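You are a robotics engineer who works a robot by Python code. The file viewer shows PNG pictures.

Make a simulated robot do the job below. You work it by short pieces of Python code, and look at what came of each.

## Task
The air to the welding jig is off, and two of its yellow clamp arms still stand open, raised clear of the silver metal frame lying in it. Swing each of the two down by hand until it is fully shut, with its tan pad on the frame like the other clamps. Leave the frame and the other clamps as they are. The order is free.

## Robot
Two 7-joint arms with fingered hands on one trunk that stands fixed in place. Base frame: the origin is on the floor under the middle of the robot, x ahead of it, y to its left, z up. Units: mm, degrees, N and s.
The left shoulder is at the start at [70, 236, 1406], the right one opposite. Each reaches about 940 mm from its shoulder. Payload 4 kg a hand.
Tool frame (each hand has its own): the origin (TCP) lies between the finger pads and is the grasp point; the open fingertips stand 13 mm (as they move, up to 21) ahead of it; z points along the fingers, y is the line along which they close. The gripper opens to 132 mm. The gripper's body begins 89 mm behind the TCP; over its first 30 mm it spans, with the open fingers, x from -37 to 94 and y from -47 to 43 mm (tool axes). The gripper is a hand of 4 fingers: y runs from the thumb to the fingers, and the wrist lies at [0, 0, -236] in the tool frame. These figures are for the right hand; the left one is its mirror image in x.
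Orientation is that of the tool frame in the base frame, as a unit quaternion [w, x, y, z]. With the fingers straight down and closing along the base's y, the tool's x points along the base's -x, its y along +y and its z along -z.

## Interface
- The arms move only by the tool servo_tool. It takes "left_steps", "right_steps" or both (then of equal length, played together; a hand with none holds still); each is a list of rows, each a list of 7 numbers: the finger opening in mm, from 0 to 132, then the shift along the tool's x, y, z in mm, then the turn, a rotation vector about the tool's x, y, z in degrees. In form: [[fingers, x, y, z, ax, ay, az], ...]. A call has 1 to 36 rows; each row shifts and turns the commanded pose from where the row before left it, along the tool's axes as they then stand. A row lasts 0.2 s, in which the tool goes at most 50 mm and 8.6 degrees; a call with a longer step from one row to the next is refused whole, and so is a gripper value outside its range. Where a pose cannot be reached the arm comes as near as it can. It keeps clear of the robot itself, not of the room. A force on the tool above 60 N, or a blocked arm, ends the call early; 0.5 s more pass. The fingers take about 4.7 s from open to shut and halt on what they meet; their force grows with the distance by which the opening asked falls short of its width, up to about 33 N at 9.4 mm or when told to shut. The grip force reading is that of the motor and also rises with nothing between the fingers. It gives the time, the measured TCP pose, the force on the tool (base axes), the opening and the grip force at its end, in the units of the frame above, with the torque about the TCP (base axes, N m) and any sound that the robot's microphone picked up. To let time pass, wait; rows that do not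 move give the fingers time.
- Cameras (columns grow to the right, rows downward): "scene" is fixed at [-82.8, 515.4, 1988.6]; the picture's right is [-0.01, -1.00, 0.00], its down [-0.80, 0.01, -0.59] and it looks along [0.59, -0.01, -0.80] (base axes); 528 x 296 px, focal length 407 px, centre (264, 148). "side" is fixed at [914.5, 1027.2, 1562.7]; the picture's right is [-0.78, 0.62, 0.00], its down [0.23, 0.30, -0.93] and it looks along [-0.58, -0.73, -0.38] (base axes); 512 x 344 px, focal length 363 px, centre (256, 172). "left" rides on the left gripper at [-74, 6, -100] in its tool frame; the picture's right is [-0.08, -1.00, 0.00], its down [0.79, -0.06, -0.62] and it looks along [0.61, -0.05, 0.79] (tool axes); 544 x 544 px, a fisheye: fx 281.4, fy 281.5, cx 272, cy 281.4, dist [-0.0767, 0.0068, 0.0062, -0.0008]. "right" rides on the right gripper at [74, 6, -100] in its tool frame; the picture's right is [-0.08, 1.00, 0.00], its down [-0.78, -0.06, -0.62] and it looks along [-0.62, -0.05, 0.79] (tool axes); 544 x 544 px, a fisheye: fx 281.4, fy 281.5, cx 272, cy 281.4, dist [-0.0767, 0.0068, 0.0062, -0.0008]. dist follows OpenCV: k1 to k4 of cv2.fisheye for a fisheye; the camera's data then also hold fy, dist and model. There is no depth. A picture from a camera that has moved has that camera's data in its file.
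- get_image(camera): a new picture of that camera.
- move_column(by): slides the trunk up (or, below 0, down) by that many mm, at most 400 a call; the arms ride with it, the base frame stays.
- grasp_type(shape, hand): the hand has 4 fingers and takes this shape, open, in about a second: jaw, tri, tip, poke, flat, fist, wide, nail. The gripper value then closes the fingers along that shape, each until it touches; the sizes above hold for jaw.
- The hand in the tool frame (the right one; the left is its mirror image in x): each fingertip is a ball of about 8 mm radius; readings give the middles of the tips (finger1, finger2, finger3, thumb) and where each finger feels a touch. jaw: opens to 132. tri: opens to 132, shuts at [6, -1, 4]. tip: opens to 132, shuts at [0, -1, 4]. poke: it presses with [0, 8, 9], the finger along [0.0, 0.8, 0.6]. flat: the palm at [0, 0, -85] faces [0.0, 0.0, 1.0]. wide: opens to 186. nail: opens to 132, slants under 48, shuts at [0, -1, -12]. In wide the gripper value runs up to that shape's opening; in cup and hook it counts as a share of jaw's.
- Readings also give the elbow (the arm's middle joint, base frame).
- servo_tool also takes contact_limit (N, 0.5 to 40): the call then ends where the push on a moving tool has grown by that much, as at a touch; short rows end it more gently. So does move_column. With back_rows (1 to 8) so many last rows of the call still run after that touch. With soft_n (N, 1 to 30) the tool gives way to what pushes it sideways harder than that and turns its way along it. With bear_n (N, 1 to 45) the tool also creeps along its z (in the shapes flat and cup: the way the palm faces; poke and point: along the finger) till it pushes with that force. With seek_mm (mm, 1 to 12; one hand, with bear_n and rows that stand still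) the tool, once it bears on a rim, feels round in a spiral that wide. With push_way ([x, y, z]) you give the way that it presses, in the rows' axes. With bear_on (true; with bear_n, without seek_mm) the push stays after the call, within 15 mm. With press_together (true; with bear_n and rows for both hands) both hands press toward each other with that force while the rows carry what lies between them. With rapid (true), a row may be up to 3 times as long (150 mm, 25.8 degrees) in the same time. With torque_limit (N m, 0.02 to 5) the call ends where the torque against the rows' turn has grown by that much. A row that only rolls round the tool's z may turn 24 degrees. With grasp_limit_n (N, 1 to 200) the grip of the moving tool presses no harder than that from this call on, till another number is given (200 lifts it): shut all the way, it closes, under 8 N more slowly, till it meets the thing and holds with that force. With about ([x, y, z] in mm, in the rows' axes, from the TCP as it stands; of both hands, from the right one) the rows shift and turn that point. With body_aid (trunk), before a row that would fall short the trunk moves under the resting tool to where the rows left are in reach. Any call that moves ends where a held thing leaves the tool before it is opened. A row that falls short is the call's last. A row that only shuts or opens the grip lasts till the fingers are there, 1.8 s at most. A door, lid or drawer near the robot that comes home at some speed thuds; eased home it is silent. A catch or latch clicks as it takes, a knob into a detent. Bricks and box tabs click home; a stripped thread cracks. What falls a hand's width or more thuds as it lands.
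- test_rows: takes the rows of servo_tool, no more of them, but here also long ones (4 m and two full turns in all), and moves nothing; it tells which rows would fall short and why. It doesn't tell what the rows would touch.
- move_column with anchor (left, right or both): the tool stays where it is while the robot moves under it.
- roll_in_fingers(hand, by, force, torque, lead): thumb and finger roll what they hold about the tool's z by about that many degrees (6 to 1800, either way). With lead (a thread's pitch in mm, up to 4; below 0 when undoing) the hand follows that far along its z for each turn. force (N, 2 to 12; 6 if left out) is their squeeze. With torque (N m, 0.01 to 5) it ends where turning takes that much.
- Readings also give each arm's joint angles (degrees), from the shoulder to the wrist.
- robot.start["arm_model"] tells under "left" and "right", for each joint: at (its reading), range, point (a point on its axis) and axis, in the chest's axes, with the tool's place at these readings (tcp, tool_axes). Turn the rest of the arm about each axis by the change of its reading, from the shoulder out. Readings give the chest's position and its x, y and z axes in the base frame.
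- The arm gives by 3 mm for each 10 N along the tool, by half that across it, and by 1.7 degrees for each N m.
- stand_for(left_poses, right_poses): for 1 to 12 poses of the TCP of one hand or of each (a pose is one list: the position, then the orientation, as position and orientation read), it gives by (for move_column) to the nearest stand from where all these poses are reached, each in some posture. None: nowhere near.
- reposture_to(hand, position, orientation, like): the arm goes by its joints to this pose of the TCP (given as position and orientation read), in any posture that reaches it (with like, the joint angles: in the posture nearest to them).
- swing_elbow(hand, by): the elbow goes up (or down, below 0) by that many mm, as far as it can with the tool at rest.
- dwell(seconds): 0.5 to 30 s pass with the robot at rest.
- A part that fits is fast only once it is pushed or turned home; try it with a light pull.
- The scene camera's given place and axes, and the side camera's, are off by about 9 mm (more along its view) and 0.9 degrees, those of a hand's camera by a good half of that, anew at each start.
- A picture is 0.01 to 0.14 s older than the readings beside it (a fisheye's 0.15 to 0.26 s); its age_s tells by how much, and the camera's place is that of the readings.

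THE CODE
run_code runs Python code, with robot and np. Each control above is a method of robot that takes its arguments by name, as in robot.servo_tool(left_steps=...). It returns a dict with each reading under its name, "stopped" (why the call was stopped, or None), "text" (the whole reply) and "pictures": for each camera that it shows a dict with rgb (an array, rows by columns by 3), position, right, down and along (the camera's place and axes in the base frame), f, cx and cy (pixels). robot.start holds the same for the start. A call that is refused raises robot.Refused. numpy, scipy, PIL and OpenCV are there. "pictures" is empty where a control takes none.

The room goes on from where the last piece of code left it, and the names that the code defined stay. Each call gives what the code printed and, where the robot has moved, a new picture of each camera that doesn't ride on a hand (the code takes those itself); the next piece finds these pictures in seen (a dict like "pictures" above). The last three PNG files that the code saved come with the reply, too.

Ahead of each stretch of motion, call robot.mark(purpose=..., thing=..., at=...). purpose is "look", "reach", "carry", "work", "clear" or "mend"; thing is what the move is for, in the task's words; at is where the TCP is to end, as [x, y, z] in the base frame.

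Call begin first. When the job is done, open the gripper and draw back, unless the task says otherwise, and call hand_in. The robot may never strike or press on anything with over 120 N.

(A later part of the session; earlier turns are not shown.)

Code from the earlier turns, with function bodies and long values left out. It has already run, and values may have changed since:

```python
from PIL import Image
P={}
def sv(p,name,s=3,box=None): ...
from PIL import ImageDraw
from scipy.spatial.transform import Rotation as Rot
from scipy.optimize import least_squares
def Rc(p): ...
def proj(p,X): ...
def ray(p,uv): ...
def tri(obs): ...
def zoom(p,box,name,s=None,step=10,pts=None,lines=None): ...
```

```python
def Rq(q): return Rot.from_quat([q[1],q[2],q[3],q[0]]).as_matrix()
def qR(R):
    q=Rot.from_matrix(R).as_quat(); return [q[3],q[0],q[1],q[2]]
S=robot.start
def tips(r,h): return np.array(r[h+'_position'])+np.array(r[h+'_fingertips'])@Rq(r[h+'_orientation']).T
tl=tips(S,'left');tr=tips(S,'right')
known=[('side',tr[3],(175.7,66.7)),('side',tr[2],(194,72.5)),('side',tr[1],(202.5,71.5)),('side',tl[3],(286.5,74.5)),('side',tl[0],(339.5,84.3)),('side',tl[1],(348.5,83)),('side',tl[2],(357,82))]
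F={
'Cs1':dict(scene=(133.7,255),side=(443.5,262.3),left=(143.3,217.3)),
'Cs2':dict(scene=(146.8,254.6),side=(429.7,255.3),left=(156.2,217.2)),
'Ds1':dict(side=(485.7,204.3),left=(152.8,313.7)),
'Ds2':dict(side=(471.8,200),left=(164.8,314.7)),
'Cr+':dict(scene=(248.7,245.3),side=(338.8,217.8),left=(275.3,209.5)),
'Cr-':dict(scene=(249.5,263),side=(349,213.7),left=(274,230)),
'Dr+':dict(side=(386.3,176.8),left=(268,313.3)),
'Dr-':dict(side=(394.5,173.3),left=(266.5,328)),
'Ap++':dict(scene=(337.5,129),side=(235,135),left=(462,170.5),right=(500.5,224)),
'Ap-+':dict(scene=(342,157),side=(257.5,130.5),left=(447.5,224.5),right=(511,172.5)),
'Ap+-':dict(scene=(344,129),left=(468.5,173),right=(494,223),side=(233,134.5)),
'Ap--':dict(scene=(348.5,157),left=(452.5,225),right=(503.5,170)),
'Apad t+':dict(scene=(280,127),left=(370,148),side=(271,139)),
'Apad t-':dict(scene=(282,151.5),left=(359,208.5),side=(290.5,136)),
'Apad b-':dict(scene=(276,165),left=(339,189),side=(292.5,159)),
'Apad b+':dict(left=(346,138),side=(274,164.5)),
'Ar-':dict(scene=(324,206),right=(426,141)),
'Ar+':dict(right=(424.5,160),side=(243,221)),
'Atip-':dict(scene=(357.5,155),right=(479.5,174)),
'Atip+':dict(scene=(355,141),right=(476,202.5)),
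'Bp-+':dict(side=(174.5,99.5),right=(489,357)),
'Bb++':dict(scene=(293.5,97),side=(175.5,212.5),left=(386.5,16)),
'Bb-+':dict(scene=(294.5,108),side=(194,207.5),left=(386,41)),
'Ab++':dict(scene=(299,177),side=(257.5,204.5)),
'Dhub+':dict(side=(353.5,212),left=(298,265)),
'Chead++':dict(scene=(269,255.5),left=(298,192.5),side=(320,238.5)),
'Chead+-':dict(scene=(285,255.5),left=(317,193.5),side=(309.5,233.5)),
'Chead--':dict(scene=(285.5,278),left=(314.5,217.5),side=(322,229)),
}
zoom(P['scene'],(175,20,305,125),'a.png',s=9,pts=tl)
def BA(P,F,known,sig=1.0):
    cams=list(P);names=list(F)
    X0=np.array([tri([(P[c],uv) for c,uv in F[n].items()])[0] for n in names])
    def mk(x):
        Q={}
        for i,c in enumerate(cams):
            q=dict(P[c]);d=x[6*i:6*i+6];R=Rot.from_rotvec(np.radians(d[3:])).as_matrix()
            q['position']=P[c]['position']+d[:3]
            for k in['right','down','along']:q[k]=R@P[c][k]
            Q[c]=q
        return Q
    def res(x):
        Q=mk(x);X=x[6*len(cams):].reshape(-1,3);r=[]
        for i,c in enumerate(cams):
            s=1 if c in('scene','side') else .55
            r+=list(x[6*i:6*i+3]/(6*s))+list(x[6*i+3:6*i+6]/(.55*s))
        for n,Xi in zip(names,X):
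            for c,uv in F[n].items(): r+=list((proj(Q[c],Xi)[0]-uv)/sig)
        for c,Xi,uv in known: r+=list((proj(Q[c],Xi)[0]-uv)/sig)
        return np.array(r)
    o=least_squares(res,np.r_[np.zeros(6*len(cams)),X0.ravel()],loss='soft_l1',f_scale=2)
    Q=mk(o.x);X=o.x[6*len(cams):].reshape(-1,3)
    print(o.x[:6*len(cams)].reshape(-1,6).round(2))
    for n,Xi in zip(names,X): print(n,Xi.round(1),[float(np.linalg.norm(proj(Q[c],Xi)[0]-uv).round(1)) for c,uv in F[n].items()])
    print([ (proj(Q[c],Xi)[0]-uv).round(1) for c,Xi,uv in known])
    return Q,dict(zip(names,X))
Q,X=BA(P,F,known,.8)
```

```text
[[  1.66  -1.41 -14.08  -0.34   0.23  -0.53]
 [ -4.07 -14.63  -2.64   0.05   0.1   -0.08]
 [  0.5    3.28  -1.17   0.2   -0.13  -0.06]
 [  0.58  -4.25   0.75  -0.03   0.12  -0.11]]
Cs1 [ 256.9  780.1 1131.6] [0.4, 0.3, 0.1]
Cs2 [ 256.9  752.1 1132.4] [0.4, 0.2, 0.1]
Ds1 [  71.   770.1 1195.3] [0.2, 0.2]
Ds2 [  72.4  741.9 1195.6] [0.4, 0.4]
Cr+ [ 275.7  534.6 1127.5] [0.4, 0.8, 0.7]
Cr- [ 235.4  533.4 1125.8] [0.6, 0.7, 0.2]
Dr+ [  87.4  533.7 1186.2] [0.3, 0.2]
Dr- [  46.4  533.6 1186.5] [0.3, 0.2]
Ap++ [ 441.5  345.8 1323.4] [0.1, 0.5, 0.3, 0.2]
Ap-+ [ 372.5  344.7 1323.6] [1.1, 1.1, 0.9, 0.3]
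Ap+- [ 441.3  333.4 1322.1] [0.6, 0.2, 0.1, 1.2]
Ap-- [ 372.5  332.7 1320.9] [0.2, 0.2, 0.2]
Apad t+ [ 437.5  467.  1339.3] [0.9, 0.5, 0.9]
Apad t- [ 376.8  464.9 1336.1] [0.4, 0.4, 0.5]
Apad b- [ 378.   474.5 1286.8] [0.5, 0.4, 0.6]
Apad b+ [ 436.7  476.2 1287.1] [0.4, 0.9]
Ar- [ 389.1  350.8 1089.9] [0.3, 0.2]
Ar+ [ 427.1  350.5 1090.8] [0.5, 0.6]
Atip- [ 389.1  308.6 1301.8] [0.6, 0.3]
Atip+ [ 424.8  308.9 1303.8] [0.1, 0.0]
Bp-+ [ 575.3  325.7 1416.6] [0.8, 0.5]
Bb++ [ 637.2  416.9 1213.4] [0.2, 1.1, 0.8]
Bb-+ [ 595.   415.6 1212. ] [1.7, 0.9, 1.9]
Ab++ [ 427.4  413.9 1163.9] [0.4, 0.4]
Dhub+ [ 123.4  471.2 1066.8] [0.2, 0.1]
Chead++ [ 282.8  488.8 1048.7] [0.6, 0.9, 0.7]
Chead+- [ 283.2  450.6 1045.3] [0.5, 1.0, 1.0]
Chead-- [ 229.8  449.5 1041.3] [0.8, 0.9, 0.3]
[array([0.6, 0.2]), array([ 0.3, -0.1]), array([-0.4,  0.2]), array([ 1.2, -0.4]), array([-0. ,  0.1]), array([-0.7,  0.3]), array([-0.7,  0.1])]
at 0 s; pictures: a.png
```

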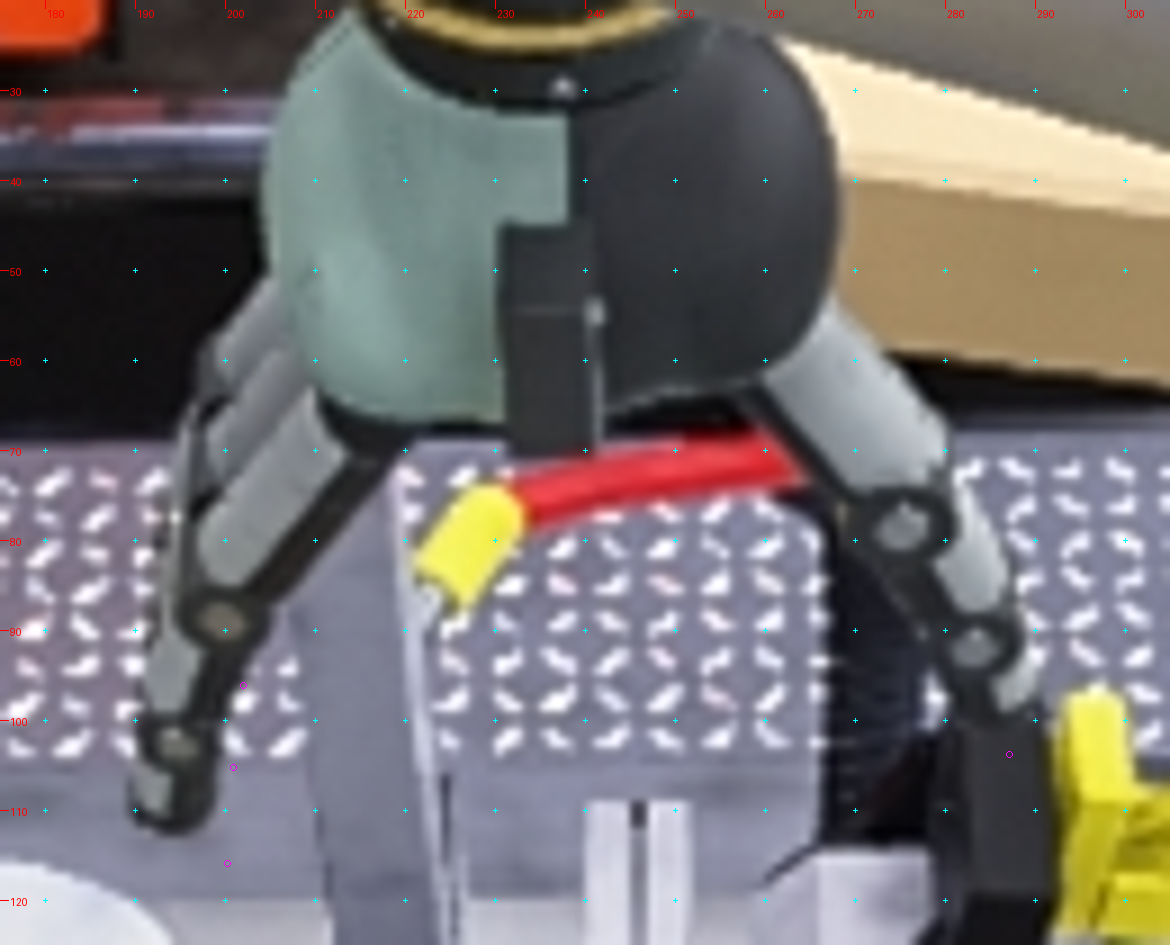

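```python
known.append(('scene',tl[2],(194.3,108.3)))
Q,X=BA(P,F,known,.8)
def onpl(p,uv,ax,v):
    d=ray(p,uv);return (p['position']+d*(v-p['position'][ax])/d[ax]).round(1)
xa=(X['Ap++'][0]+X['Ap-+'][0])/2; xb=X['Bp-+'][0]+35; xc=X['Cs1'][0]
print(xa,xb,xc)
for hw in(50,55):
  print('A hub',onpl(Q['side'],(263.5,262),0,xa+hw),onpl(Q['scene'],(275,225),0,xa-hw))
  print('B hub',onpl(Q['side'],(182,282),0,xb+hw),onpl(Q['scene'],(271.5,147),0,xb-hw))
  print('C hub',onpl(Q['side'],(307,254.3),0,xc+hw),onpl(Q['scene'],(278.5,293),0,xc-hw))
print('B plate',[onpl(Q['side'],uv,0,xb+35) for uv in[(139.5,104),(137.3,103.5),(146.5,138.5)]])
print('B pad +x',[onpl(Q['side'],uv,0,xb+30) for uv in[(144,107),(187,108),(191,138.5),(148,134.5)]])
print('B pad -x',[onpl(Q['side'],uv,0,xb-30) for uv in[(219,102),(223,131.5)]])
print('B rear',onpl(Q['side'],(164.5,230),0,xb+19),onpl(Q['scene'],(322.5,125.5),0,xb-19),onpl(Q['scene'],(356.5,53.5),0,xb-18))
print('C pad',[onpl(Q['side'],uv,0,xc+30) for uv in[(411,308.5),(433,323)]],[onpl(Q['scene'],uv,0,xc-30) for uv in[(137,286),(160,286)]])
print('D pad',[onpl(Q['side'],uv,0,X['Ds1'][0]+30) for uv in[(468.5,283.5)]])
```

```text
[[-6.800e-01 -7.200e-01 -1.442e+01 -4.600e-01  1.700e-01 -4.500e-01]
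 [-4.320e+00 -1.451e+01 -2.940e+00  5.000e-02  1.200e-01 -7.000e-02]
 [-1.300e-01  3.320e+00 -1.450e+00  1.600e-01 -9.000e-02  1.000e-02]
 [ 7.000e-02 -4.720e+00  6.700e-01 -4.000e-02  1.400e-01 -9.000e-02]]
Cs1 [ 255.3  779.8 1130.8] [0.4, 0.3, 0.0]
Cs2 [ 255.4  751.7 1131.6] [0.3, 0.3, 0.1]
Ds1 [  69.4  769.7 1194.8] [0.2, 0.2]
Ds2 [  70.8  741.5 1195.1] [0.4, 0.4]
Cr+ [ 274.6  534.  1126.8] [0.4, 0.8, 0.7]
Cr- [ 234.2  532.8 1125.2] [0.6, 0.7, 0.2]
Dr+ [  86.   533.1 1185.7] [0.3, 0.2]
Dr- [  44.9  532.9 1186.1] [0.3, 0.2]
Ap++ [ 440.9  345.5 1323.1] [0.2, 0.5, 0.3, 0.2]
Ap-+ [ 371.9  344.3 1323.3] [1.2, 1.1, 1.0, 0.3]
Ap+- [ 440.8  333.1 1321.8] [0.5, 0.2, 0.1, 1.1]
Ap-- [ 371.8  332.4 1320.6] [0.2, 0.2, 0.2]
Apad t+ [ 436.8  466.8 1338.8] [0.9, 0.5, 0.9]
Apad t- [ 375.9  464.6 1335.7] [0.3, 0.4, 0.6]
Apad b- [ 377.2  474.1 1286.3] [0.5, 0.4, 0.6]
Apad b+ [ 436.   476.  1286.8] [0.4, 0.8]
Ar- [ 388.3  350.2 1089.8] [0.3, 0.2]
Ar+ [ 426.4  350.1 1090.3] [0.5, 0.6]
Atip- [ 388.4  308.3 1301.5] [0.6, 0.3]
Atip+ [ 424.2  308.6 1303.4] [0.1, 0.0]
Bp-+ [ 574.9  325.5 1416.3] [0.8, 0.5]
Bb++ [ 636.7  416.8 1213. ] [0.1, 1.2, 0.9]
Bb-+ [ 594.4  415.5 1211.6] [1.7, 0.9, 2.0]
Ab++ [ 426.7  413.4 1163.4] [0.4, 0.4]
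Dhub+ [ 122.   470.4 1066.1] [0.1, 0.1]
Chead++ [ 281.7  488.2 1048.1] [0.6, 0.9, 0.7]
Chead+- [ 282.1  449.9 1044.7] [0.5, 1.0, 1.0]
Chead-- [ 228.7  448.8 1040.8] [0.7, 0.9, 0.4]
[array([0.5, 0.2]), array([ 0.2, -0.2]), array([-0.4,  0.2]), array([ 1.1, -0.4]), array([-0.1,  0.1]), array([-0.8,  0.2]), array([-0.8,  0. ]), array([-0.2,  0.5])]
406.37975507754004 609.8915558193298 255.2815907226832
A hub [ 456.4  472.2 1046.9] [ 356.4  470.1 1053.8]
B hub [ 659.9  464.  1086.3] [ 559.9  473.  1102.2]
C hub [ 305.3  469.4 1001.4] [ 205.3  466.4 1007.4]
A hub [ 461.4  478.2 1052.5] [ 351.4  470.6 1064.3]
B hub [ 664.9  475.  1095.8] [ 554.9  473.3 1109. ]
C hub [ 310.3  473.9 1006. ] [ 200.3  467.2 1024.1]
B plate [array([ 644.9,  310.1, 1414. ]), array([ 644.9,  298.6, 1413.1]), array([ 644.9,  325.9, 1346.8])]
B pad +x [array([ 639.9,  318.9, 1408.8]), array([ 639.9,  497.7, 1437.1]), array([ 639.9,  504.2, 1388.3]), array([ 639.9,  323.4, 1353.7])]
B pad -x [array([ 579.9,  498.3, 1439.4]), array([ 579.9,  507.6, 1390.4])]
B rear [ 628.9  328.8 1129.6] [ 590.9  339.4 1152. ] [ 591.9  296.1 1392.7]
C pad [array([ 285.3,  749.2, 1011.1]), array([ 285.3,  796.8, 1008.7])] [array([ 225.3,  796.3, 1016.5]), array([ 225.3,  743.6, 1013.2])]
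D pad [array([  99.4,  786.3, 1005.2])]
at 0 s; pictures: none, as the robot has not moved
```

```python
from scipy.spatial.transform import Slerp
def Rphi(phi):
    s,c=np.sin(np.radians(phi)),np.cos(np.radians(phi))
    y=np.array([-1.,0,0]);z=np.array([0,s,-c]);return np.array([np.cross(y,z),y,z]).T
CL={'A':dict(x=406.3,y=471,z=1047,a=101.1,u=258,v=96.5),'B':dict(x=611,y=471,z=1094,a=100.1,u=306,v=112.5)}
def cp(c,a,u=None,v=None,dx=0):
    c=CL[c];u=c['u'] if u is None else u;v=c['v'] if v is None else v
    s,k=np.sin(np.radians(a)),np.cos(np.radians(a))
    return np.array([c['x']+dx,c['y']+u*k-v*s,c['z']+u*s+v*k])
def rows(p0,R0,poses):
    out=[]
    for g,p,R in poses:
        out.append([float(g)]+[float(t) for t in R0.T@(p-p0)]+[float(t) for t in Rot.from_matrix(R0.T@R).as_rotvec(degrees=True)]);p0,R0=p,R
    return out
def bez(pts,t):
    pts=[np.array(p,float) for p in pts]
    while len(pts)>1: pts=[a*(1-t)+b*t for a,b in zip(pts,pts[1:])]
    return pts[0]
def slerp(R0,R1,t): return Slerp([0,1],Rot.from_matrix([R0,R1]))(np.clip(t,0,1)).as_matrix()
def pose(r): return np.array(r['left_position'],float),Rq(r['left_orientation'])
p0,R0=pose(S)
for phs,phe,pbs,pbe in[(18,5,40,40),(18,18,30,45),(25,0,50,50)]:
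    gA=cp('A',101.1);RA=Rphi(phs);preA=gA-70*RA[:,2]
    L=[(80,bez([p0,preA-70*RA[:,2],preA],t),slerp(R0,RA,t)) for t in(.25,.5,.75,1)]+[(70,gA,RA)]
    L+=[(30,cp('A',a),Rphi(phe+(phs-phe)*a/100)) for a in(80,60,40,20,0)]
    gB=cp('B',100.1);RB=Rphi(pbs);preB=gB-70*RB[:,2]
    e=L[-1]
    L+=[(70,bez([e[1],e[1]+[0,0,250],preB+[-150,0,120],preB],t),slerp(e[2],RB,t)) for t in(.25,.5,.75,1)]+[(70,gB,RB)]
    L+=[(30,cp('B',a),Rphi(pbe+(pbs-pbe)*a/100)) for a in(80,60,40,20,0)]
    print(phs,phe,pbs,pbe,robot.test_rows(left_steps=rows(p0,R0,L))['text'])
print([l[1].round() for l in L])
```

```text
18 5 40 40 left hand would fall short: row 2, 3, 4, 5, 6, 7, 13, 14, 15, 16, 17 (row 2: the arm would meet the robot's body; short by 73.0 mm and 20.0 degrees; another posture of the arm reaches the last pose; with body_aid the robot looks for a place from which the rows are in reach)
left fingertips at the last pose, as now bent (base frame): [[537.0, 798.0, 1220.0], [537.0, 780.0, 1206.0], [537.0, 763.0, 1191.0], [687.0, 780.0, 1207.0]]
18 18 30 45 left hand would fall short: row 2, 3, 4, 5, 6, 7, 13, 14, 15, 16, 17 (row 2: the arm would meet the robot's body; short by 73.0 mm and 20.0 degrees; another posture of the arm reaches the last pose; with body_aid the robot looks for a place from which the rows are in reach)
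left fingertips at the last pose, as now bent (base frame): [[537.0, 797.0, 1222.0], [537.0, 780.0, 1206.0], [537.0, 764.0, 1189.0], [687.0, 780.0, 1207.0]]
25 0 50 50 left hand would fall short: row 1, 2, 3, 4, 5, 6, 13, 14, 15, 16, 17, 18 (row 1: the arm would meet the robot's body; short by 19.0 mm and 4.0 degrees; another posture of the arm reaches the last pose; with body_aid the robot looks for a place from which the rows are in reach)
left fingertips at the last pose, as now bent (base frame): [[536.0, 795.0, 1224.0], [536.0, 781.0, 1206.0], [537.0, 766.0, 1189.0], [686.0, 780.0, 1208.0]]
[array([ 400.,  424., 1441.]), array([ 403.,  344., 1409.]), array([ 406.,  301., 1377.]), array([ 406.,  297., 1345.]), array([ 406.,  327., 1282.]), array([ 406.,  421., 1318.]), array([ 406.,  516., 1319.]), array([ 406.,  607., 1287.]), array([ 406.,  680., 1226.]), array([ 406.,  729., 1144.]), array([ 417.,  655., 1309.]), array([ 452.,  491., 1421.]), array([ 516.,  327., 1463.]), array([ 611.,  253., 1421.]), array([ 611.,  307., 1376.]), array([ 611.,  413., 1415.]), array([ 611.,  527., 1415.]), array([ 611.,  633., 1377.]), array([ 611.,  720., 1304.]), array([ 611.,  777., 1206.])]
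at 0 s; pictures: scene, side
```

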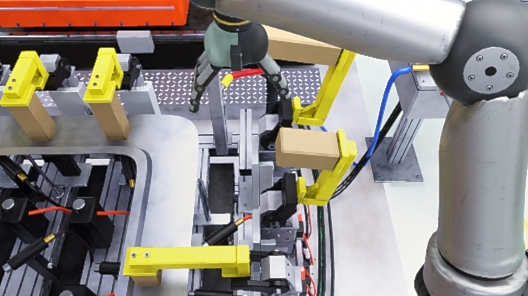

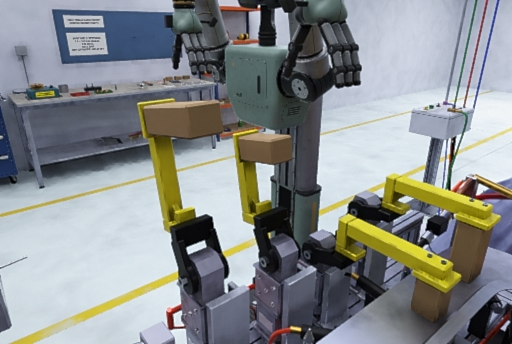

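```python
pr0=np.array(S['right_position'],float);Rr0=Rq(S['right_orientation'])
def plan(phs,phe,pbs,pbe):
    gA=cp('A',101.1);RA=Rphi(phs);preA=gA-70*RA[:,2]
    L=[(80,bez([p0,preA-70*RA[:,2],preA],t),slerp(R0,RA,t)) for t in(.25,.5,.75,1)]+[(70,gA,RA)]
    L+=[(30,cp('A',a),Rphi(phe+(phs-phe)*a/100)) for a in(80,60,40,20,0)]
    gB=cp('B',100.1);RB=Rphi(pbs);preB=gB-70*RB[:,2]
    e=L[-1]
    L+=[(70,bez([e[1],e[1]+[0,0,250],preB+[-150,0,120],preB],t),slerp(e[2],RB,t)) for t in(.25,.5,.75,1)]+[(70,gB,RB)]
    L+=[(30,cp('B',a),Rphi(pbe+(pbs-pbe)*a/100)) for a in(80,60,40,20,0,-3)]
    return L
for d in([0,0,0],[0,-150,0],[0,-260,0]):
  for ph in[(10,0,15,35),(25,0,30,35),(40,0,45,35),(55,5,55,40),(65,-10,65,30)]:
    L=plan(*ph)
    Rr=[(132,pr0+np.array(d)*min(1,(i+1)/3),Rr0) for i in range(len(L))]
    t=robot.test_rows(left_steps=rows(p0,R0,L),right_steps=rows(pr0,Rr0,Rr))['text']
    print(d,ph,[l for l in t.split('\n') if 'fingertips' not in l])
```

```text
[0, 0, 0] (10, 0, 15, 35) ["left hand would fall short: row 2, 3, 4, 5, 6, 14, 15 (row 2: the arm would meet the robot's body; short by 35.0 mm and 11.0 degrees; another posture of the arm reaches the last pose; with body_aid the robot looks for a place from which the rows are in reach)"]
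[0, 0, 0] (25, 0, 30, 35) ["left hand would fall short: row 1, 2, 3, 4, 5, 6, 13, 14, 15, 16, 17 (row 1: the arm would meet the robot's body; short by 19.0 mm and 4.0 degrees; another posture of the arm reaches the last pose; with body_aid the robot looks for a place from which the rows are in reach)"]
[0, 0, 0] (40, 0, 45, 35) ["left hand would fall short: row 1, 2, 3, 4, 5, 6, 7, 13, 14, 15, 16, 17 (row 1: the arm would meet the robot's body; short by 45.0 mm and 8.0 degrees; another posture of the arm reaches the last pose; with body_aid the robot looks for a place from which the rows are in reach)"]
[0, 0, 0] (55, 5, 55, 40) ["left hand would fall short: row 1, 2, 3, 4, 5, 6, 7, 8, 12, 13, 14, 15, 16, 17 (row 1: the arm would meet the robot's body; short by 55.0 mm and 9.0 degrees; another posture of the arm reaches the last pose; with body_aid the robot looks for a place from which the rows are in reach)"]
[0, 0, 0] (65, -10, 65, 30) ["left hand would fall short: row 1, 2, 3, 4, 5, 6, 7, 8, 12, 13, 14, 15, 16, 17 (row 1: the arm would meet the robot's body; short by 78.0 mm and 14.0 degrees; another posture of the arm reaches the last pose; with body_aid the robot looks for a place from which the rows are in reach)"]
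[0, -150, 0] (10, 0, 15, 35) ["left hand would fall short: row 2, 3, 4, 5, 6, 14, 15 (row 2: the arm would meet the robot's body; short by 35.0 mm and 11.0 degrees; another posture of the arm reaches the last pose; with body_aid the robot looks for a place from which the rows are in reach)"]
[0, -150, 0] (25, 0, 30, 35) ["left hand would fall short: row 1, 2, 3, 4, 5, 6, 13, 14, 15, 16 (row 1: the arm would meet the robot's body; short by 19.0 mm and 4.0 degrees; another posture of the arm reaches the last pose; with body_aid the robot looks for a place from which the rows are in reach)"]
[0, -150, 0] (40, 0, 45, 35) ["left hand would fall short: row 1, 2, 3, 4, 5, 6, 7, 13, 14, 15, 16, 17 (row 1: the arm would meet the robot's body; short by 45.0 mm and 8.0 degrees; another posture of the arm reaches the last pose; with body_aid the robot looks for a place from which the rows are in reach)"]
[0, -150, 0] (55, 5, 55, 40) ["left hand would fall short: row 1, 2, 3, 4, 5, 6, 7, 8, 12, 13, 14, 15, 16, 17 (row 1: the arm would meet the robot's body; short by 55.0 mm and 9.0 degrees; another posture of the arm reaches the last pose; with body_aid the robot looks for a place from which the rows are in reach)"]
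[0, -150, 0] (65, -10, 65, 30) ["left hand would fall short: row 1, 2, 3, 4, 5, 6, 7, 8, 12, 13, 14, 15, 16, 17 (row 1: the arm would meet the robot's body; short by 78.0 mm and 14.0 degrees; another posture of the arm reaches the last pose; with body_aid the robot looks for a place from which the rows are in reach)"]
[0, -260, 0] (10, 0, 15, 35) ["left hand would fall short: row 2, 3, 4, 5, 6, 14, 15 (row 2: the arm would meet the robot's body; short by 35.0 mm and 11.0 degrees; another posture of the arm reaches the last pose; with body_aid the robot looks for a place from which the rows are in reach)"]
[0, -260, 0] (25, 0, 30, 35) ["left hand would fall short: row 1, 2, 3, 4, 5, 6, 13, 14, 15, 16 (row 1: the arm would meet the robot's body; short by 19.0 mm and 4.0 degrees; another posture of the arm reaches the last pose; with body_aid the robot looks for a place from which the rows are in reach)"]
[0, -260, 0] (40, 0, 45, 35) ["left hand would fall short: row 1, 2, 3, 4, 5, 6, 7, 13, 14, 15, 16, 17 (row 1: the arm would meet the robot's body; short by 45.0 mm and 8.0 degrees; another posture of the arm reaches the last pose; with body_aid the robot looks for a place from which the rows are in reach)"]
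[0, -260, 0] (55, 5, 55, 40) ["left hand would fall short: row 1, 2, 3, 4, 5, 6, 7, 8, 12, 13, 14, 15, 16, 17 (row 1: the arm would meet the robot's body; short by 55.0 mm and 9.0 degrees; another posture of the arm reaches the last pose; with body_aid the robot looks for a place from which the rows are in reach)"]
[0, -260, 0] (65, -10, 65, 30) ["left hand would fall short: row 1, 2, 3, 4, 5, 6, 7, 8, 12, 13, 14, 15, 16, 17 (row 1: the arm would meet the robot's body; short by 78.0 mm and 14.0 degrees; another posture of the arm reaches the last pose; with body_aid the robot looks for a place from which the rows are in reach)"]
at 0 s; pictures: scene, side
```

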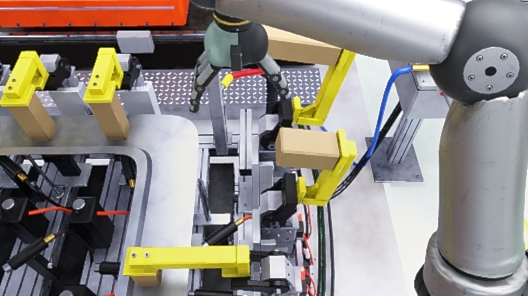

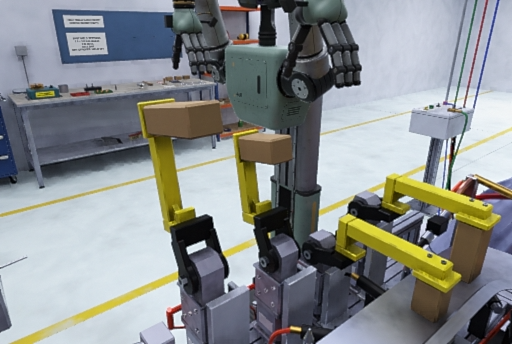

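```python
AM=S['arm_model'];cpos=np.array(S['chest position']);cax=np.array(S['chest axes']).T
def rotm(a,t):
    K=np.array([[0,-a[2],a[1]],[a[2],0,-a[0]],[-a[1],a[0],0]]);return np.eye(3)+np.sin(t)*K+(1-np.cos(t))*K@K
def fk(q,h='left',dz=0):
    m=AM[h];R=np.eye(3);t=np.zeros(3);pts=[];axs=[]
    for i in range(7):
        a=np.array(m['axis'][i]);a=a/np.linalg.norm(a);p=np.array(m['point'][i])
        pts.append(R@p+t);axs.append(R@a)
        Ri=rotm(a,np.radians(q[i]-m['at'][i]));t=t+R@(p-Ri@p);R=R@Ri
    c=cpos+[0,0,dz]
    return c+cax@(R@np.array(m['tcp'])+t),cax@R@np.array(m['tool_axes']).T,np.array(pts)@cax.T+c,np.array(axs)@cax.T
q0=np.array(S['left_joint angles'])
print(fk(q0)[0],fk(q0)[1].round(3))
z=fk(np.zeros(7));print(z[0].round(),z[1].round(2),z[2].round(),z[3].round(2))
def ik(p,R,qi,h='left',dz=0,it=60):
    lim=np.array(AM[h]['range']);q=np.array(qi,float)
    for k in range(it):
        P_,R_,pts,axs=fk(q,h,dz)
        e=np.r_[p-P_,300*Rot.from_matrix(R@R_.T).as_rotvec()]
        if np.linalg.norm(e)<.3:break
        J=np.r_[np.cross(axs,P_-pts).T,300*axs.T]
        for _ in range(2):
            dq=J.T@np.linalg.solve(J@J.T+100*np.eye(6),e)
            bl=((q<=lim[:,0])&(dq<0))|((q>=lim[:,1])&(dq>0))
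            if not bl.any():break
            J[:,bl]=0
        dq=np.degrees(dq);dq*=min(1,20/max(1e-9,abs(dq).max()))
        q=np.clip(q+dq,lim[:,0],lim[:,1])
    return q,np.linalg.norm(e)
rng=np.random.default_rng(0)
def sols(p,R,h='left',n=40,dz=0):
    lim=np.array(AM[h]['range']);out=[]
    for i in range(n):
        q,e=ik(p,R,rng.uniform(lim[:,0],lim[:,1]),h,dz)
        if e<1 and all(abs(q-o).max()>15 for o in out): out.append(q)
    return sorted(out,key=lambda q:q[2])
np.set_printoptions(suppress=True,linewidth=160)
for c,a,ph in[('A',101,0),('A',101,30),('A',101,60),('A',0,0),('A',0,30),('B',100,0),('B',100,45),('B',0,40)]:
    print(c,a,ph)
    for q in sols(cp(c,a),Rphi(ph)): print('   ',q.round(),fk(q)[2][3].round())
```

```text
[ 390.17754626  541.55101304 1475.95565038] [[-1.    -0.001  0.002]
 [-0.001  1.     0.   ]
 [-0.002  0.    -1.   ]]
[ 69. 236. 463.] [[ 0.  1. -0.]
 [ 1. -0.  0.]
 [ 0. -0. -1.]] [[  69.  162. 1406.]
 [  69.  236. 1406.]
 [  69.  236. 1302.]
 [ 100.  236. 1058.]
 [  69.  236.  778.]
 [  69.  236.  700.]
 [  69.  236.  645.]] [[-0. -1.  0.]
 [ 1. -0. -0.]
 [-0. -0.  1.]
 [ 0. -1. -0.]
 [ 1. -0. -0.]
 [-0. -1. -0.]
 [ 0. -0.  1.]]
A 101 0
    [ 158.   54. -139.  124.  -81.   35.  -34.] [ 174.  505. 1602.]
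    [ -6. 147.  11. 126. -48.  42. -27.] [ 132.  420. 1695.]
    [-15. 132.  29. 125. -71.  37. -32.] [ 157.  483. 1635.]
    [-25. 124.  45. 124. -84.  34. -34.] [ 179.  510. 1590.]
    [159. -23. 139. 127.  43.  43.  -4.] [ 207.  120. 1705.]
A 101 30
    [ 153.   26. -140.  128.  -81.   30.  -18.] [ 237.  369. 1681.]
A 101 60
    [ 144.   -5. -145.  126.  -84.   31.   -6.] [ 292.  189. 1670.]
A 0 0
    [-65. 146. -70.  63.  68.  34.  -9.] [ 320.  452. 1513.]
    [-34. 133. -31.  74. -21.  50. -70.] [ 216.  502. 1577.]
    [-33. 118.  -4.  65. -63.  38. -98.] [ 182.  543. 1525.]
    [ -37.  112.   11.   60.  -75.   29. -107.] [ 176.  554. 1498.]
    [ -44.  108.   29.   56.  -83.   20. -112.] [ 174.  561. 1474.]
    [105.  33.  98.  55.  84.  19.   1.] [ 334.  452. 1472.]
    [132.  37. 127.  73.  32.  48. -34.] [ 278.  463. 1568.]
    [145.  45. 145.  75. -14.  50. -65.] [ 223.  495. 1580.]
A 0 30
    [-36. 147. -32.  98. -25.  11. -55.] [ 255.  439. 1619.]
    [-21. 114.  -3.  92. -69.  -8. -80.] [ 148.  553. 1526.]
    [   6.   51.   17.   95.   50. -115.  110.] [ 119.  513. 1201.]
    [-26. 101.  17.  88. -83. -20. -86.] [ 129.  575. 1461.]
    [   7.   45.   25.   97.   31. -112.  121.] [ 125.  491. 1175.]
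    [  10.   39.   33.   99.    6. -111.  135.] [ 140.  466. 1154.]
    [  13.   35.   38.   98.  -11. -111.  145.] [ 156.  451. 1146.]
    [  26.   28.   50.   95.  -52. -115.  168.] [ 214.  421. 1149.]
    [ 71.   8.  67.  88.  84. -20.   4.] [ 394.  313. 1308.]
    [108.   6. 107.  96.  40.   7. -18.] [ 398.  301. 1500.]
    [137.  24. 139.  99.  -8.  14. -46.] [ 298.  395. 1615.]
B 100 0
    [137.  -6. 138.  62.  82.  59.  51.] [ 323.  221. 1645.]
    [142.  -4. 147.  68.  67.  65.  40.] [ 304.  227. 1663.]
B 100 45
B 0 40
    [  95.   38.  -78.    3.  -63.  -45. -141.] [ 359.  427. 1438.]
    [  66.   49.  -18.   41.  -40.  -87. -172.] [ 297.  490. 1336.]
    [ 69.  35. -14.  29.  57. -77.  98.] [ 350.  428. 1333.]
    [ 58.  46. -13.  49.  -7. -91. 158.] [ 292.  482. 1302.]
    [ 86.  29.   6.   4.  64. -46.  85.] [ 371.  409. 1418.]
    [95. 28. 87. 15. 64. 28. 39.] [ 358.  428. 1433.]
    [100.  19. 106.  40.  43.  36.  11.] [ 385.  375. 1453.]
    [112.  22. 146.  49. -14.  42. -40.] [ 370.  384. 1499.]
at 0 s; pictures: none, as the robot has not moved
```

```python
def T(L,Rr=None):
    kw=dict(left_steps=rows(p0,R0,L))
    if Rr: kw['right_steps']=rows(pr0,Rr0,Rr)
    t=robot.test_rows(**kw)['text'];return [l for l in t.split('\n') if 'fingertips' not in l]
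for d in([0,0,0],[0,-400,-50]):
    L=[(132,p0,R0),(132,np.array([611,450,1450.]),Rphi(0)),(132,cp('B',100),Rphi(15))]
    print(T(L,[(132,pr0+d,Rr0)]*3))
    L=[(132,p0,R0),(132,np.array([406,500,1400.]),Rphi(0)),(132,cp('A',101),Rphi(0))]
    print(T(L,[(132,pr0+d,Rr0)]*3))
for ph in(-20,0,10,20,40,60):
    print(ph,robot.stand_for(left_poses=[list(cp('A',101))+qR(Rphi(ph))])['text'])
def family(p,R,dz=0,h='left'):
    out=[]
    for q3 in(60,80,100,120,135,147):
        old=AM[h]['range'][2];AM[h]['range'][2]=[q3-.01,q3+.01]
        q,e=ik(p,R,[130,0,q3,90,50,40,0],h,dz);AM[h]['range'][2]=old
        if e<1: out.append(q)
    return out
for dz in(0,55,-100):
  for c,a,ph in[('A',101,-10),('A',101,0),('A',101,15),('A',101,30),('B',100,15),('B',100,30)]:
    print(dz,c,a,ph)
    for q in family(cp(c,a),Rphi(ph),dz): print('   ',q.round(),fk(q,dz=dz)[2][3].round())
```

```text
['left hand would fall short: row 2, 3 (row 2: joint 3 at its end (1 is at the shoulder); short by 58.0 mm and 21.0 degrees; the last pose is in reach with the trunk moved by -50.0 mm; with body_aid the robot looks for a place from which the rows are in reach)']
['every row is in reach']
['left hand would fall short: row 2, 3 (row 2: joint 3 at its end (1 is at the shoulder); short by 58.0 mm and 21.0 degrees; the last pose is in reach with the trunk moved by -50.0 mm; with body_aid the robot looks for a place from which the rows are in reach)', 'right hand would fall short: row 1, 2, 3 (row 1: joint 1, 5 at its end (1 is at the shoulder); short by 34.0 mm and 0.0 degrees; another posture of the arm reaches the last pose; with body_aid the robot looks for a place from which the rows are in reach)']
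['right hand would fall short: row 1, 2, 3 (row 1: joint 1, 5 at its end (1 is at the shoulder); short by 34.0 mm and 0.0 degrees; another posture of the arm reaches the last pose; with body_aid the robot looks for a place from which the rows are in reach)']
-20 by: 0.0
0 by: 0.0
10 by: 0.0
20 by: 0.0
40 by: None
60 by: None
0 A 101 -10
    [146. -22. 120. 123.  70.  40.   0.] [ 269.  129. 1671.]
    [158. -15. 135. 124.  50.  45.  -4.] [ 219.  170. 1714.]
    [166.  -5. 147. 125.  31.  47. -10.] [ 177.  222. 1737.]
0 A 101 0
    [165. -17. 147. 127.  31.  44.  -7.] [ 183.  153. 1725.]
0 A 101 15
0 A 101 30
0 B 100 15
    [138. -19. 135.  71.  67.  61.  39.] [ 309.  146. 1643.]
    [144. -16. 147.  77.  45.  66.  24.] [ 288.  154. 1665.]
0 B 100 30
55 A 101 -10
    [138. -23. 120. 125.  69.  32.  -4.] [ 303.  127. 1696.]
    [150. -14. 135. 127.  49.  36.  -8.] [ 258.  171. 1746.]
    [159.  -4. 147. 127.  30.  38. -12.] [ 218.  227. 1776.]
55 A 101 0
    [157. -16. 147. 130.  31.  34.  -8.] [ 223.  154. 1763.]
55 A 101 15
55 A 101 30
55 B 100 15
    [136. -22. 135.  79.  58.  54.  31.] [ 315.  123. 1681.]
    [141. -19. 147.  82.  40.  59.  20.] [ 298.  139. 1705.]
55 B 100 30
-100 A 101 -10
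    [156. -20. 120. 113.  79.  54.  14.] [ 219.  144. 1607.]
    [168. -13. 135. 115.  58.  60.   7.] [ 164.  179. 1637.]
-100 A 101 0
    [167. -23. 135. 117.  53.  58.   5.] [ 163.  122. 1622.]
-100 A 101 15
-100 A 101 30
-100 B 100 15
-100 B 100 30
    [148. -22. 147.  69.  32.  80.  15.] [ 267.  122. 1569.]
at 0 s; pictures: scene, side
```

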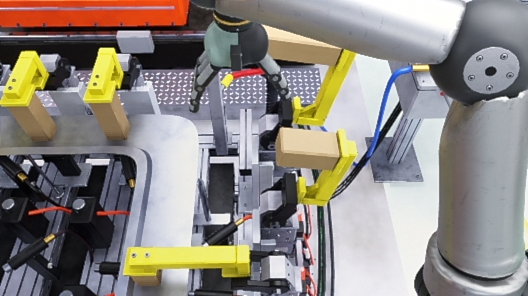

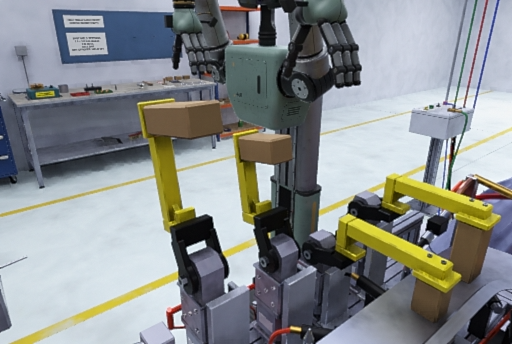

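```python
CL['A'].update(u=265,v=98);CL['B'].update(u=308,v=113)
def Rpp(phi,psi=0): # psi: lean of the fingers toward +x
    return Rot.from_euler('y',-psi,degrees=True).as_matrix()@Rphi(phi)
def tcp(pt,R): return pt-R@np.array([0,-1,4.5])
for ph in(0,2,4,6,8):
    RA=Rphi(ph);gA=tcp(cp('A',101.1),RA)
    L=[(80,bez([p0,gA+[0,10,170],gA+[0,0,75]],t),slerp(R0,Rphi(ph-2),t)) for t in(.25,.5,.75,1)]+[(70,gA,RA)]
    L+=[(30,tcp(cp('A',a),Rphi(f)),Rphi(f)) for a,f in[(90,ph+5),(80,15),(60,15),(40,10),(20,0),(0,0)]]
    print(ph,T(L))
LA=L
for ph in(0,5,10,15):
  for psi in (0,10,20):
    RB=Rpp(ph,psi);gB=tcp(cp('B',100.1),RB)
    print(ph,psi,[ (lambda f: f[-1].round() if f else None)(family(gB+d,RB)) for d in([0,0,0],[0,0,60],[0,-40,20])])
```

```text
0 ["left hand would fall short: row 3, 4, 5, 6, 7, 8 (row 3: the arm would meet the robot's body; short by 9.0 mm and 4.0 degrees; another posture of the arm reaches the last pose; with body_aid the robot looks for a place from which the rows are in reach)"]
2 ["left hand would fall short: row 3, 4, 5, 6, 7, 8 (row 3: the arm would meet the robot's body; short by 27.0 mm and 12.0 degrees; another posture of the arm reaches the last pose; with body_aid the robot looks for a place from which the rows are in reach)"]
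4 ["left hand would fall short: row 3, 4, 5, 6, 7, 8 (row 3: the arm would meet the robot's body; short by 36.0 mm and 15.0 degrees; another posture of the arm reaches the last pose; with body_aid the robot looks for a place from which the rows are in reach)"]
6 ["left hand would fall short: row 2, 3, 4, 5, 6, 7, 8 (row 2: the arm would meet the robot's body; short by 10.0 mm and 3.0 degrees; another posture of the arm reaches the last pose; with body_aid the robot looks for a place from which the rows are in reach)"]
8 ["left hand would fall short: row 2, 3, 4, 5, 6, 7, 8 (row 2: the arm would meet the robot's body; short by 24.0 mm and 8.0 degrees; another posture of the arm reaches the last pose; with body_aid the robot looks for a place from which the rows are in reach)"]
0 0 [array([142.,  -4., 147.,  67.,  69.,  66.,  42.]), None, array([140.,  -5., 147.,  59.,  84.,  66.,  60.])]
0 10 [array([151., -10., 147.,  85.,  50.,  53.,  22.]), array([152.,  -7., 147.,  75.,  59.,  61.,  31.]), array([151., -14., 147.,  82.,  57.,  54.,  31.])]
0 20 [array([156., -14., 147.,  97.,  43.,  40.,  13.]), array([159., -12., 147.,  90.,  47.,  48.,  18.]), array([157., -19., 147.,  95.,  48.,  41.,  21.])]
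5 0 [array([143.,  -8., 147.,  71.,  60.,  67.,  35.]), None, array([142.,  -9., 147.,  63.,  76.,  68.,  53.])]
5 10 [array([151., -14., 147.,  86.,  46.,  53.,  20.]), array([153., -11., 147.,  78.,  53.,  62.,  28.]), array([151., -17., 147.,  83.,  53.,  55.,  30.])]
5 20 [array([156., -18., 147.,  98.,  40.,  39.,  14.]), array([159., -16., 147.,  91.,  43.,  48.,  17.]), array([157., -23., 147.,  96.,  46.,  41.,  22.])]
10 0 [array([144., -12., 147.,  74.,  53.,  67.,  30.]), None, array([143., -13., 147.,  67.,  68.,  69.,  46.])]
10 10 [array([151., -18., 147.,  88.,  42.,  53.,  19.]), array([153., -15., 147.,  79.,  47.,  62.,  24.]), array([152., -21., 147.,  84.,  49.,  55.,  28.])]
10 20 [array([156., -22., 147.,  99.,  37.,  39.,  14.]), array([159., -20., 147.,  92.,  39.,  48.,  17.]), None]
15 0 [array([145., -16., 147.,  76.,  46.,  67.,  25.]), array([144., -10., 147.,  62.,  66.,  77.,  44.]), array([144., -17., 147.,  70.,  60.,  70.,  40.])]
15 10 [array([151., -22., 147.,  89.,  38.,  53.,  18.]), array([153., -19., 147.,  81.,  42.,  62.,  21.]), None]
15 20 [None, None, None]
at 0 s; pictures: scene, side
```

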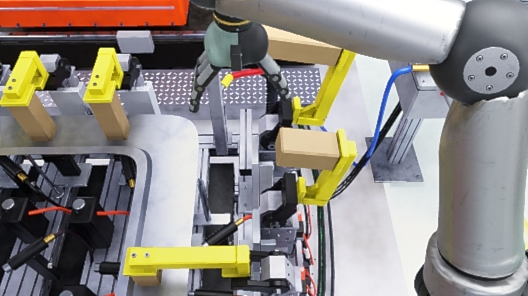

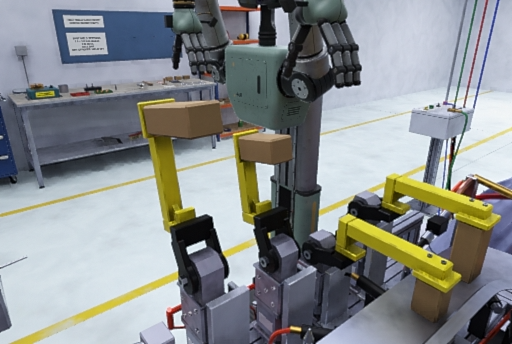

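```python
def sh(t): return [x.split('; another')[0].split('; with body')[0].replace('would fall short','') for x in t]
for ph in(-15,-10,-5,0,3):
  for d in(None,[0,0,0],[0,-200,-30]):
    RA=Rphi(ph);gA=tcp(cp('A',101.1),RA)
    L=[(80,bez([p0,gA+[0,40,130],gA+[0,0,70]],t),slerp(R0,Rphi(ph-2),t)) for t in np.arange(1,13)/12]+[(70,gA,RA)]
    L+=[(30,tcp(cp('A',a),Rphi(f)),Rphi(f)) for a,f in[(90,ph),(80,ph),(70,0),(60,0),(40,0),(20,0),(0,0)]]
    Rr=None if d is None else [(132,pr0+np.array(d)*min(1,(i+1)/6),Rr0) for i in range(len(L))]
    print(ph,d,sh(T(L,Rr)))
```

```text
-15 None ['every row is in reach']
-15 [0, 0, 0] ['every row is in reach']
-15 [0, -200, -30] ['every row is in reach']
-10 None ['every row is in reach']
-10 [0, 0, 0] ['every row is in reach']
-10 [0, -200, -30] ['every row is in reach']
-5 None ['every row is in reach']
-5 [0, 0, 0] ['every row is in reach']
-5 [0, -200, -30] ['every row is in reach']
0 None ["left hand : row 11, 12, 13 (row 11: the arm would meet the robot's body; short by 12.0 mm and 7.0 degrees"]
0 [0, 0, 0] ["left hand : row 11, 12, 13 (row 11: the arm would meet the robot's body; short by 12.0 mm and 7.0 degrees"]
0 [0, -200, -30] ["left hand : row 11, 12, 13 (row 11: the arm would meet the robot's body; short by 12.0 mm and 7.0 degrees"]
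3 None ["left hand : row 9, 10, 11, 12, 13, 14 (row 9: the arm would meet the robot's body; short by 14.0 mm and 6.0 degrees"]
3 [0, 0, 0] ["left hand : row 9, 10, 11, 12, 13, 14 (row 9: the arm would meet the robot's body; short by 14.0 mm and 6.0 degrees"]
3 [0, -200, -30] ["left hand : row 9, 10, 11, 12, 13, 14 (row 9: the arm would meet the robot's body; short by 14.0 mm and 6.0 degrees"]
at 0 s; pictures: scene, side
```

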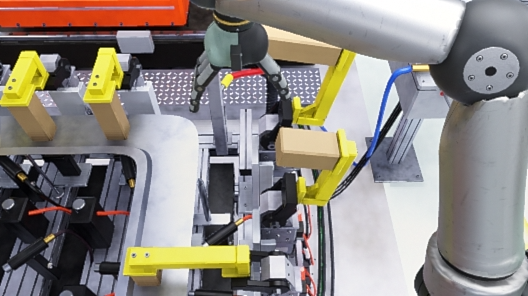

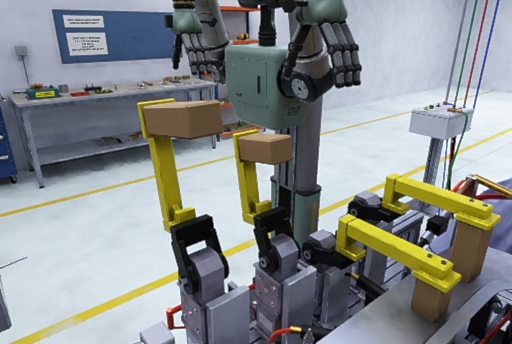

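```python
RA=Rphi(-4);gA=tcp(cp('A',101.1),RA)
LA=[(80,bez([p0,gA+[0,40,130],gA+[0,5,70]],t),slerp(R0,Rphi(-6),t)) for t in np.arange(1,7)/6]+[(70,gA,RA)]
LA+=[(30,tcp(cp('A',a),Rphi(f)),Rphi(f)) for a,f in[(90,-2),(80,0),(60,0),(40,0),(20,0),(0,0)]]
print(sh(T(LA)))
for ph,psi,pp in[(-5,0,8),(0,0,8),(5,0,8),(10,0,8),(0,5,10),(5,5,10),(10,5,10)]:
    RB=Rpp(ph,psi);gB=tcp(cp('B',100.1),RB);RP=Rpp(ph,pp);e=LA[-1]
    L=LA+[(70,bez([e[1],e[1]+[0,0,250],gB+[-250,0,130],gB+[-5,0,65]],t),slerp(e[2],RP,min(1,t*1.3))) for t in np.arange(1,11)/10]+[(70,gB,RB)]
    L+=[(30,tcp(cp('B',a),Rphi(f)),Rphi(f)) for a,f in[(90,ph+6),(80,18),(70,23),(60,27),(50,30),(40,33),(20,37),(0,38)]]
    print(ph,psi,pp,len(LA)+11,sh(T(L)))
```

```text
['every row is in reach']
-5 0 8 24 ['every row is in reach']
0 0 8 24 ['every row is in reach']
5 0 8 24 ['every row is in reach']
10 0 8 24 ["left hand : row 21 (row 21: the arm would meet the robot's body; short by 48.0 mm and 1.0 degrees"]
0 5 10 24 ['every row is in reach']
5 5 10 24 ['every row is in reach']
10 5 10 24 ["left hand : row 20, 21, 24 (row 20: the arm would meet the robot's body; short by 23.0 mm and 1.0 degrees"]
at 0 s; pictures: scene, side
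```

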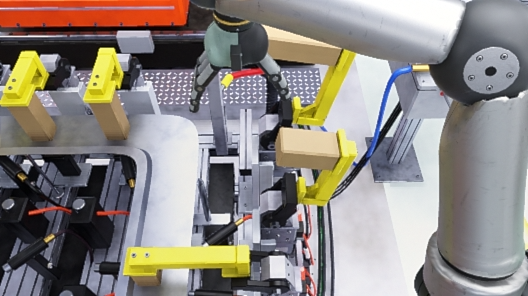

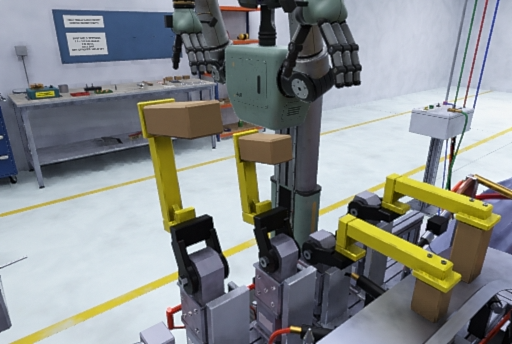

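```python
def show(r):
    print('\n'.join(l for l in r['text'].split('\n') if not l.startswith(('right_','chest axes'))))
def ease(n): 
    t=np.arange(1,n+1)/n; return .6*t+.4*(1-np.cos(np.pi*t))/2
preA=gA+[0,5,62]
robot.mark(purpose='reach',thing='near open yellow clamp arm',at=[float(x) for x in gA])
r=robot.grasp_type(shape='tip',hand='left');show(r)
p1,R1=pose(r)
L=[(132+(64-132)*min(1,t*1.15),bez([p1,gA+[0,40,130],preA],t),slerp(R1,Rphi(-6),t)) for t in ease(14)]
rw=rows(p1,R1,L);t=robot.test_rows(left_steps=rw)['text'];print(t)
if 'every row' in t:
    r=robot.servo_tool(left_steps=rw);show(r)
    im=robot.get_image(camera='left')['pictures']['left'];L1=im
def box(c,a,u0,u1,v0,v1,w):
    import itertools
    V={k:cp(c,a,(u0,u1)[k[0]],(v0,v1)[k[1]],(-w,w)[k[2]]) for k in itertools.product((0,1),repeat=3)}
    return [(V[a_],V[b]) for a_ in V for b in V if a_<b and sum(abs(np.subtract(a_,b)))==1]
def wire(c,a):
    if c=='A': return box(c,a,65,282,82.7,110.3,18)+box(c,a,225,295,70.5,82.7,35)+box(c,a,232,288,-50,70.5,30)
    return box(c,a,65,329,99,126.5,18)+box(c,a,272.5,342.5,86.8,99,35)+box(c,a,280,336,-87,86.8,30)
zoom(im,(0,0,544,544),'a.png',s=2,step=50,lines=wire('A',101.1)+wire('B',100.1))
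```

```text
clock: 0.9
left_position: [395.1, 543.7, 1472.6]
left_orientation: [-0.002, 0.0, 1.0, -0.001]
left_ft_force: [-0.7, 0.6, 0.3]
left_moment: [0.0, 0.04, -0.01]
left_gripper_width: 131.9
left_gripper_force: 0.1
left_shape: tip
left_fingertips: [[-22.7, 98.6, -9.3], [-0.8, 73.9, 5.0], [23.4, 98.7, -8.4], [0.0, -75.5, 2.7]]
left_joint angles: [157.6, 6.1, 110.3, 78.4, 83.8, 71.0, -75.1]
left_elbow: [209.4, 302.4, 1719.2]
trunk travel left (down, up): [-885.0, 55.0]
chest position: [2.4, 2.7, 1405.6]
every row is in reach
left fingertips at the last pose, as now bent (base frame): [[305.0, 352.0, 1362.0], [330.0, 328.0, 1351.0], [305.0, 306.0, 1367.0], [480.0, 328.0, 1353.0]]
clock: 4.8
left_position: [402.7, 330.6, 1356.2]
left_orientation: [-0.037, -0.705, 0.707, -0.038]
left_ft_force: [0.0, 0.5, 0.5]
left_moment: [0.01, 0.0, 0.0]
left_gripper_width: 63.8
left_gripper_force: 0.1
left_shape: tip
left_fingertips: [[-23.0, 103.3, -11.9], [0.1, 38.7, 5.5], [23.1, 102.9, -11.7], [0.2, -42.9, 4.6]]
left_joint angles: [166.0, -18.5, 133.9, 120.2, 53.4, 55.4, 1.4]
left_elbow: [175.4, 148.9, 1727.9]
left joints allow a turn about the tool's z of: [0.0, -170.0]
trunk travel left (down, up): [-885.0, 55.0]
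chest position: [2.6, 0.6, 1405.4]
at 5 s; pictures: scene, side, a.png
```

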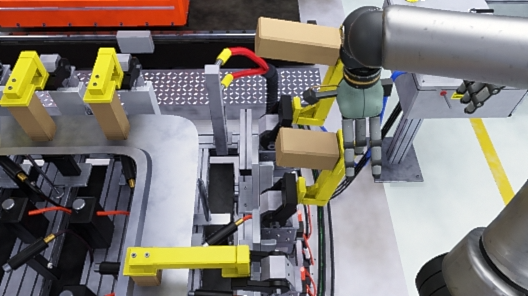

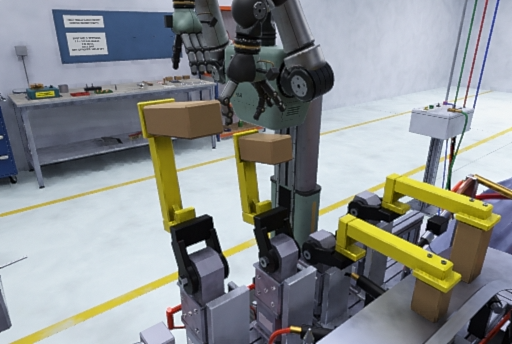

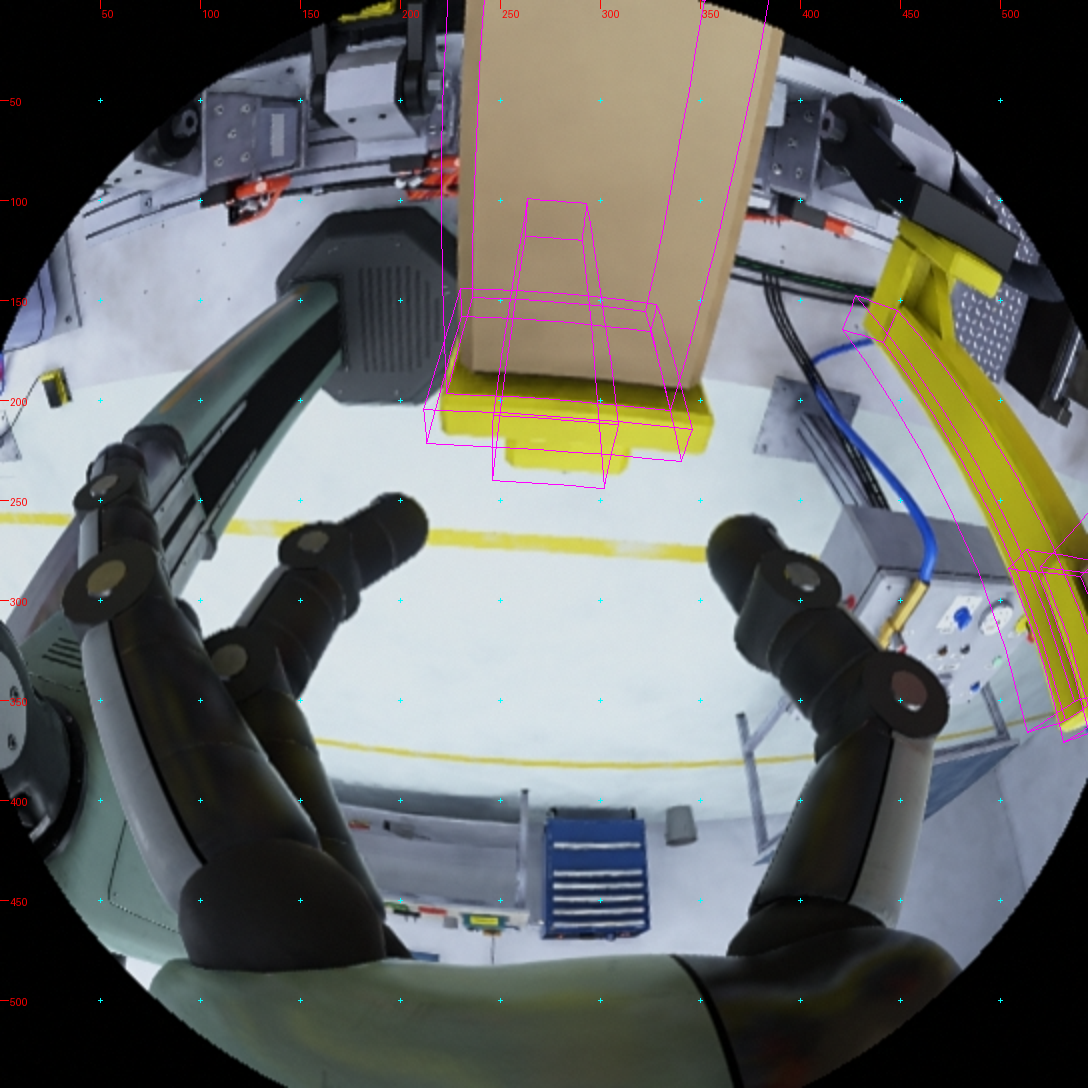

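```python
r1=r;S1=dict(seen)
def withrgb(q,p): q=dict(q);q['rgb']=p['rgb'];return q
t1=tips(r1,'left');print(t1.round(1),preA)
zoom(L1,(170,150,410,300),'a.png',s=5,pts=t1)
zoom(withrgb(Q['scene'],seen['scene']),(245,5,395,195),'b.png',s=6,pts=t1,lines=wire('B',100.1))
zoom(withrgb(Q['side'],seen['side']),(130,40,310,190),'c.png',s=7,pts=t1,lines=wire('B',100.1)+wire('A',101.1))
```

```text
[[ 299.5  355.  1365.4]
 [ 364.   330.  1350.7]
 [ 299.7  309.2 1370.1]
 [ 445.6  329.8 1351.7]] [ 405.3         329.12890193 1354.66444146]
at 5 s; pictures: a.png, b.png, c.png
```

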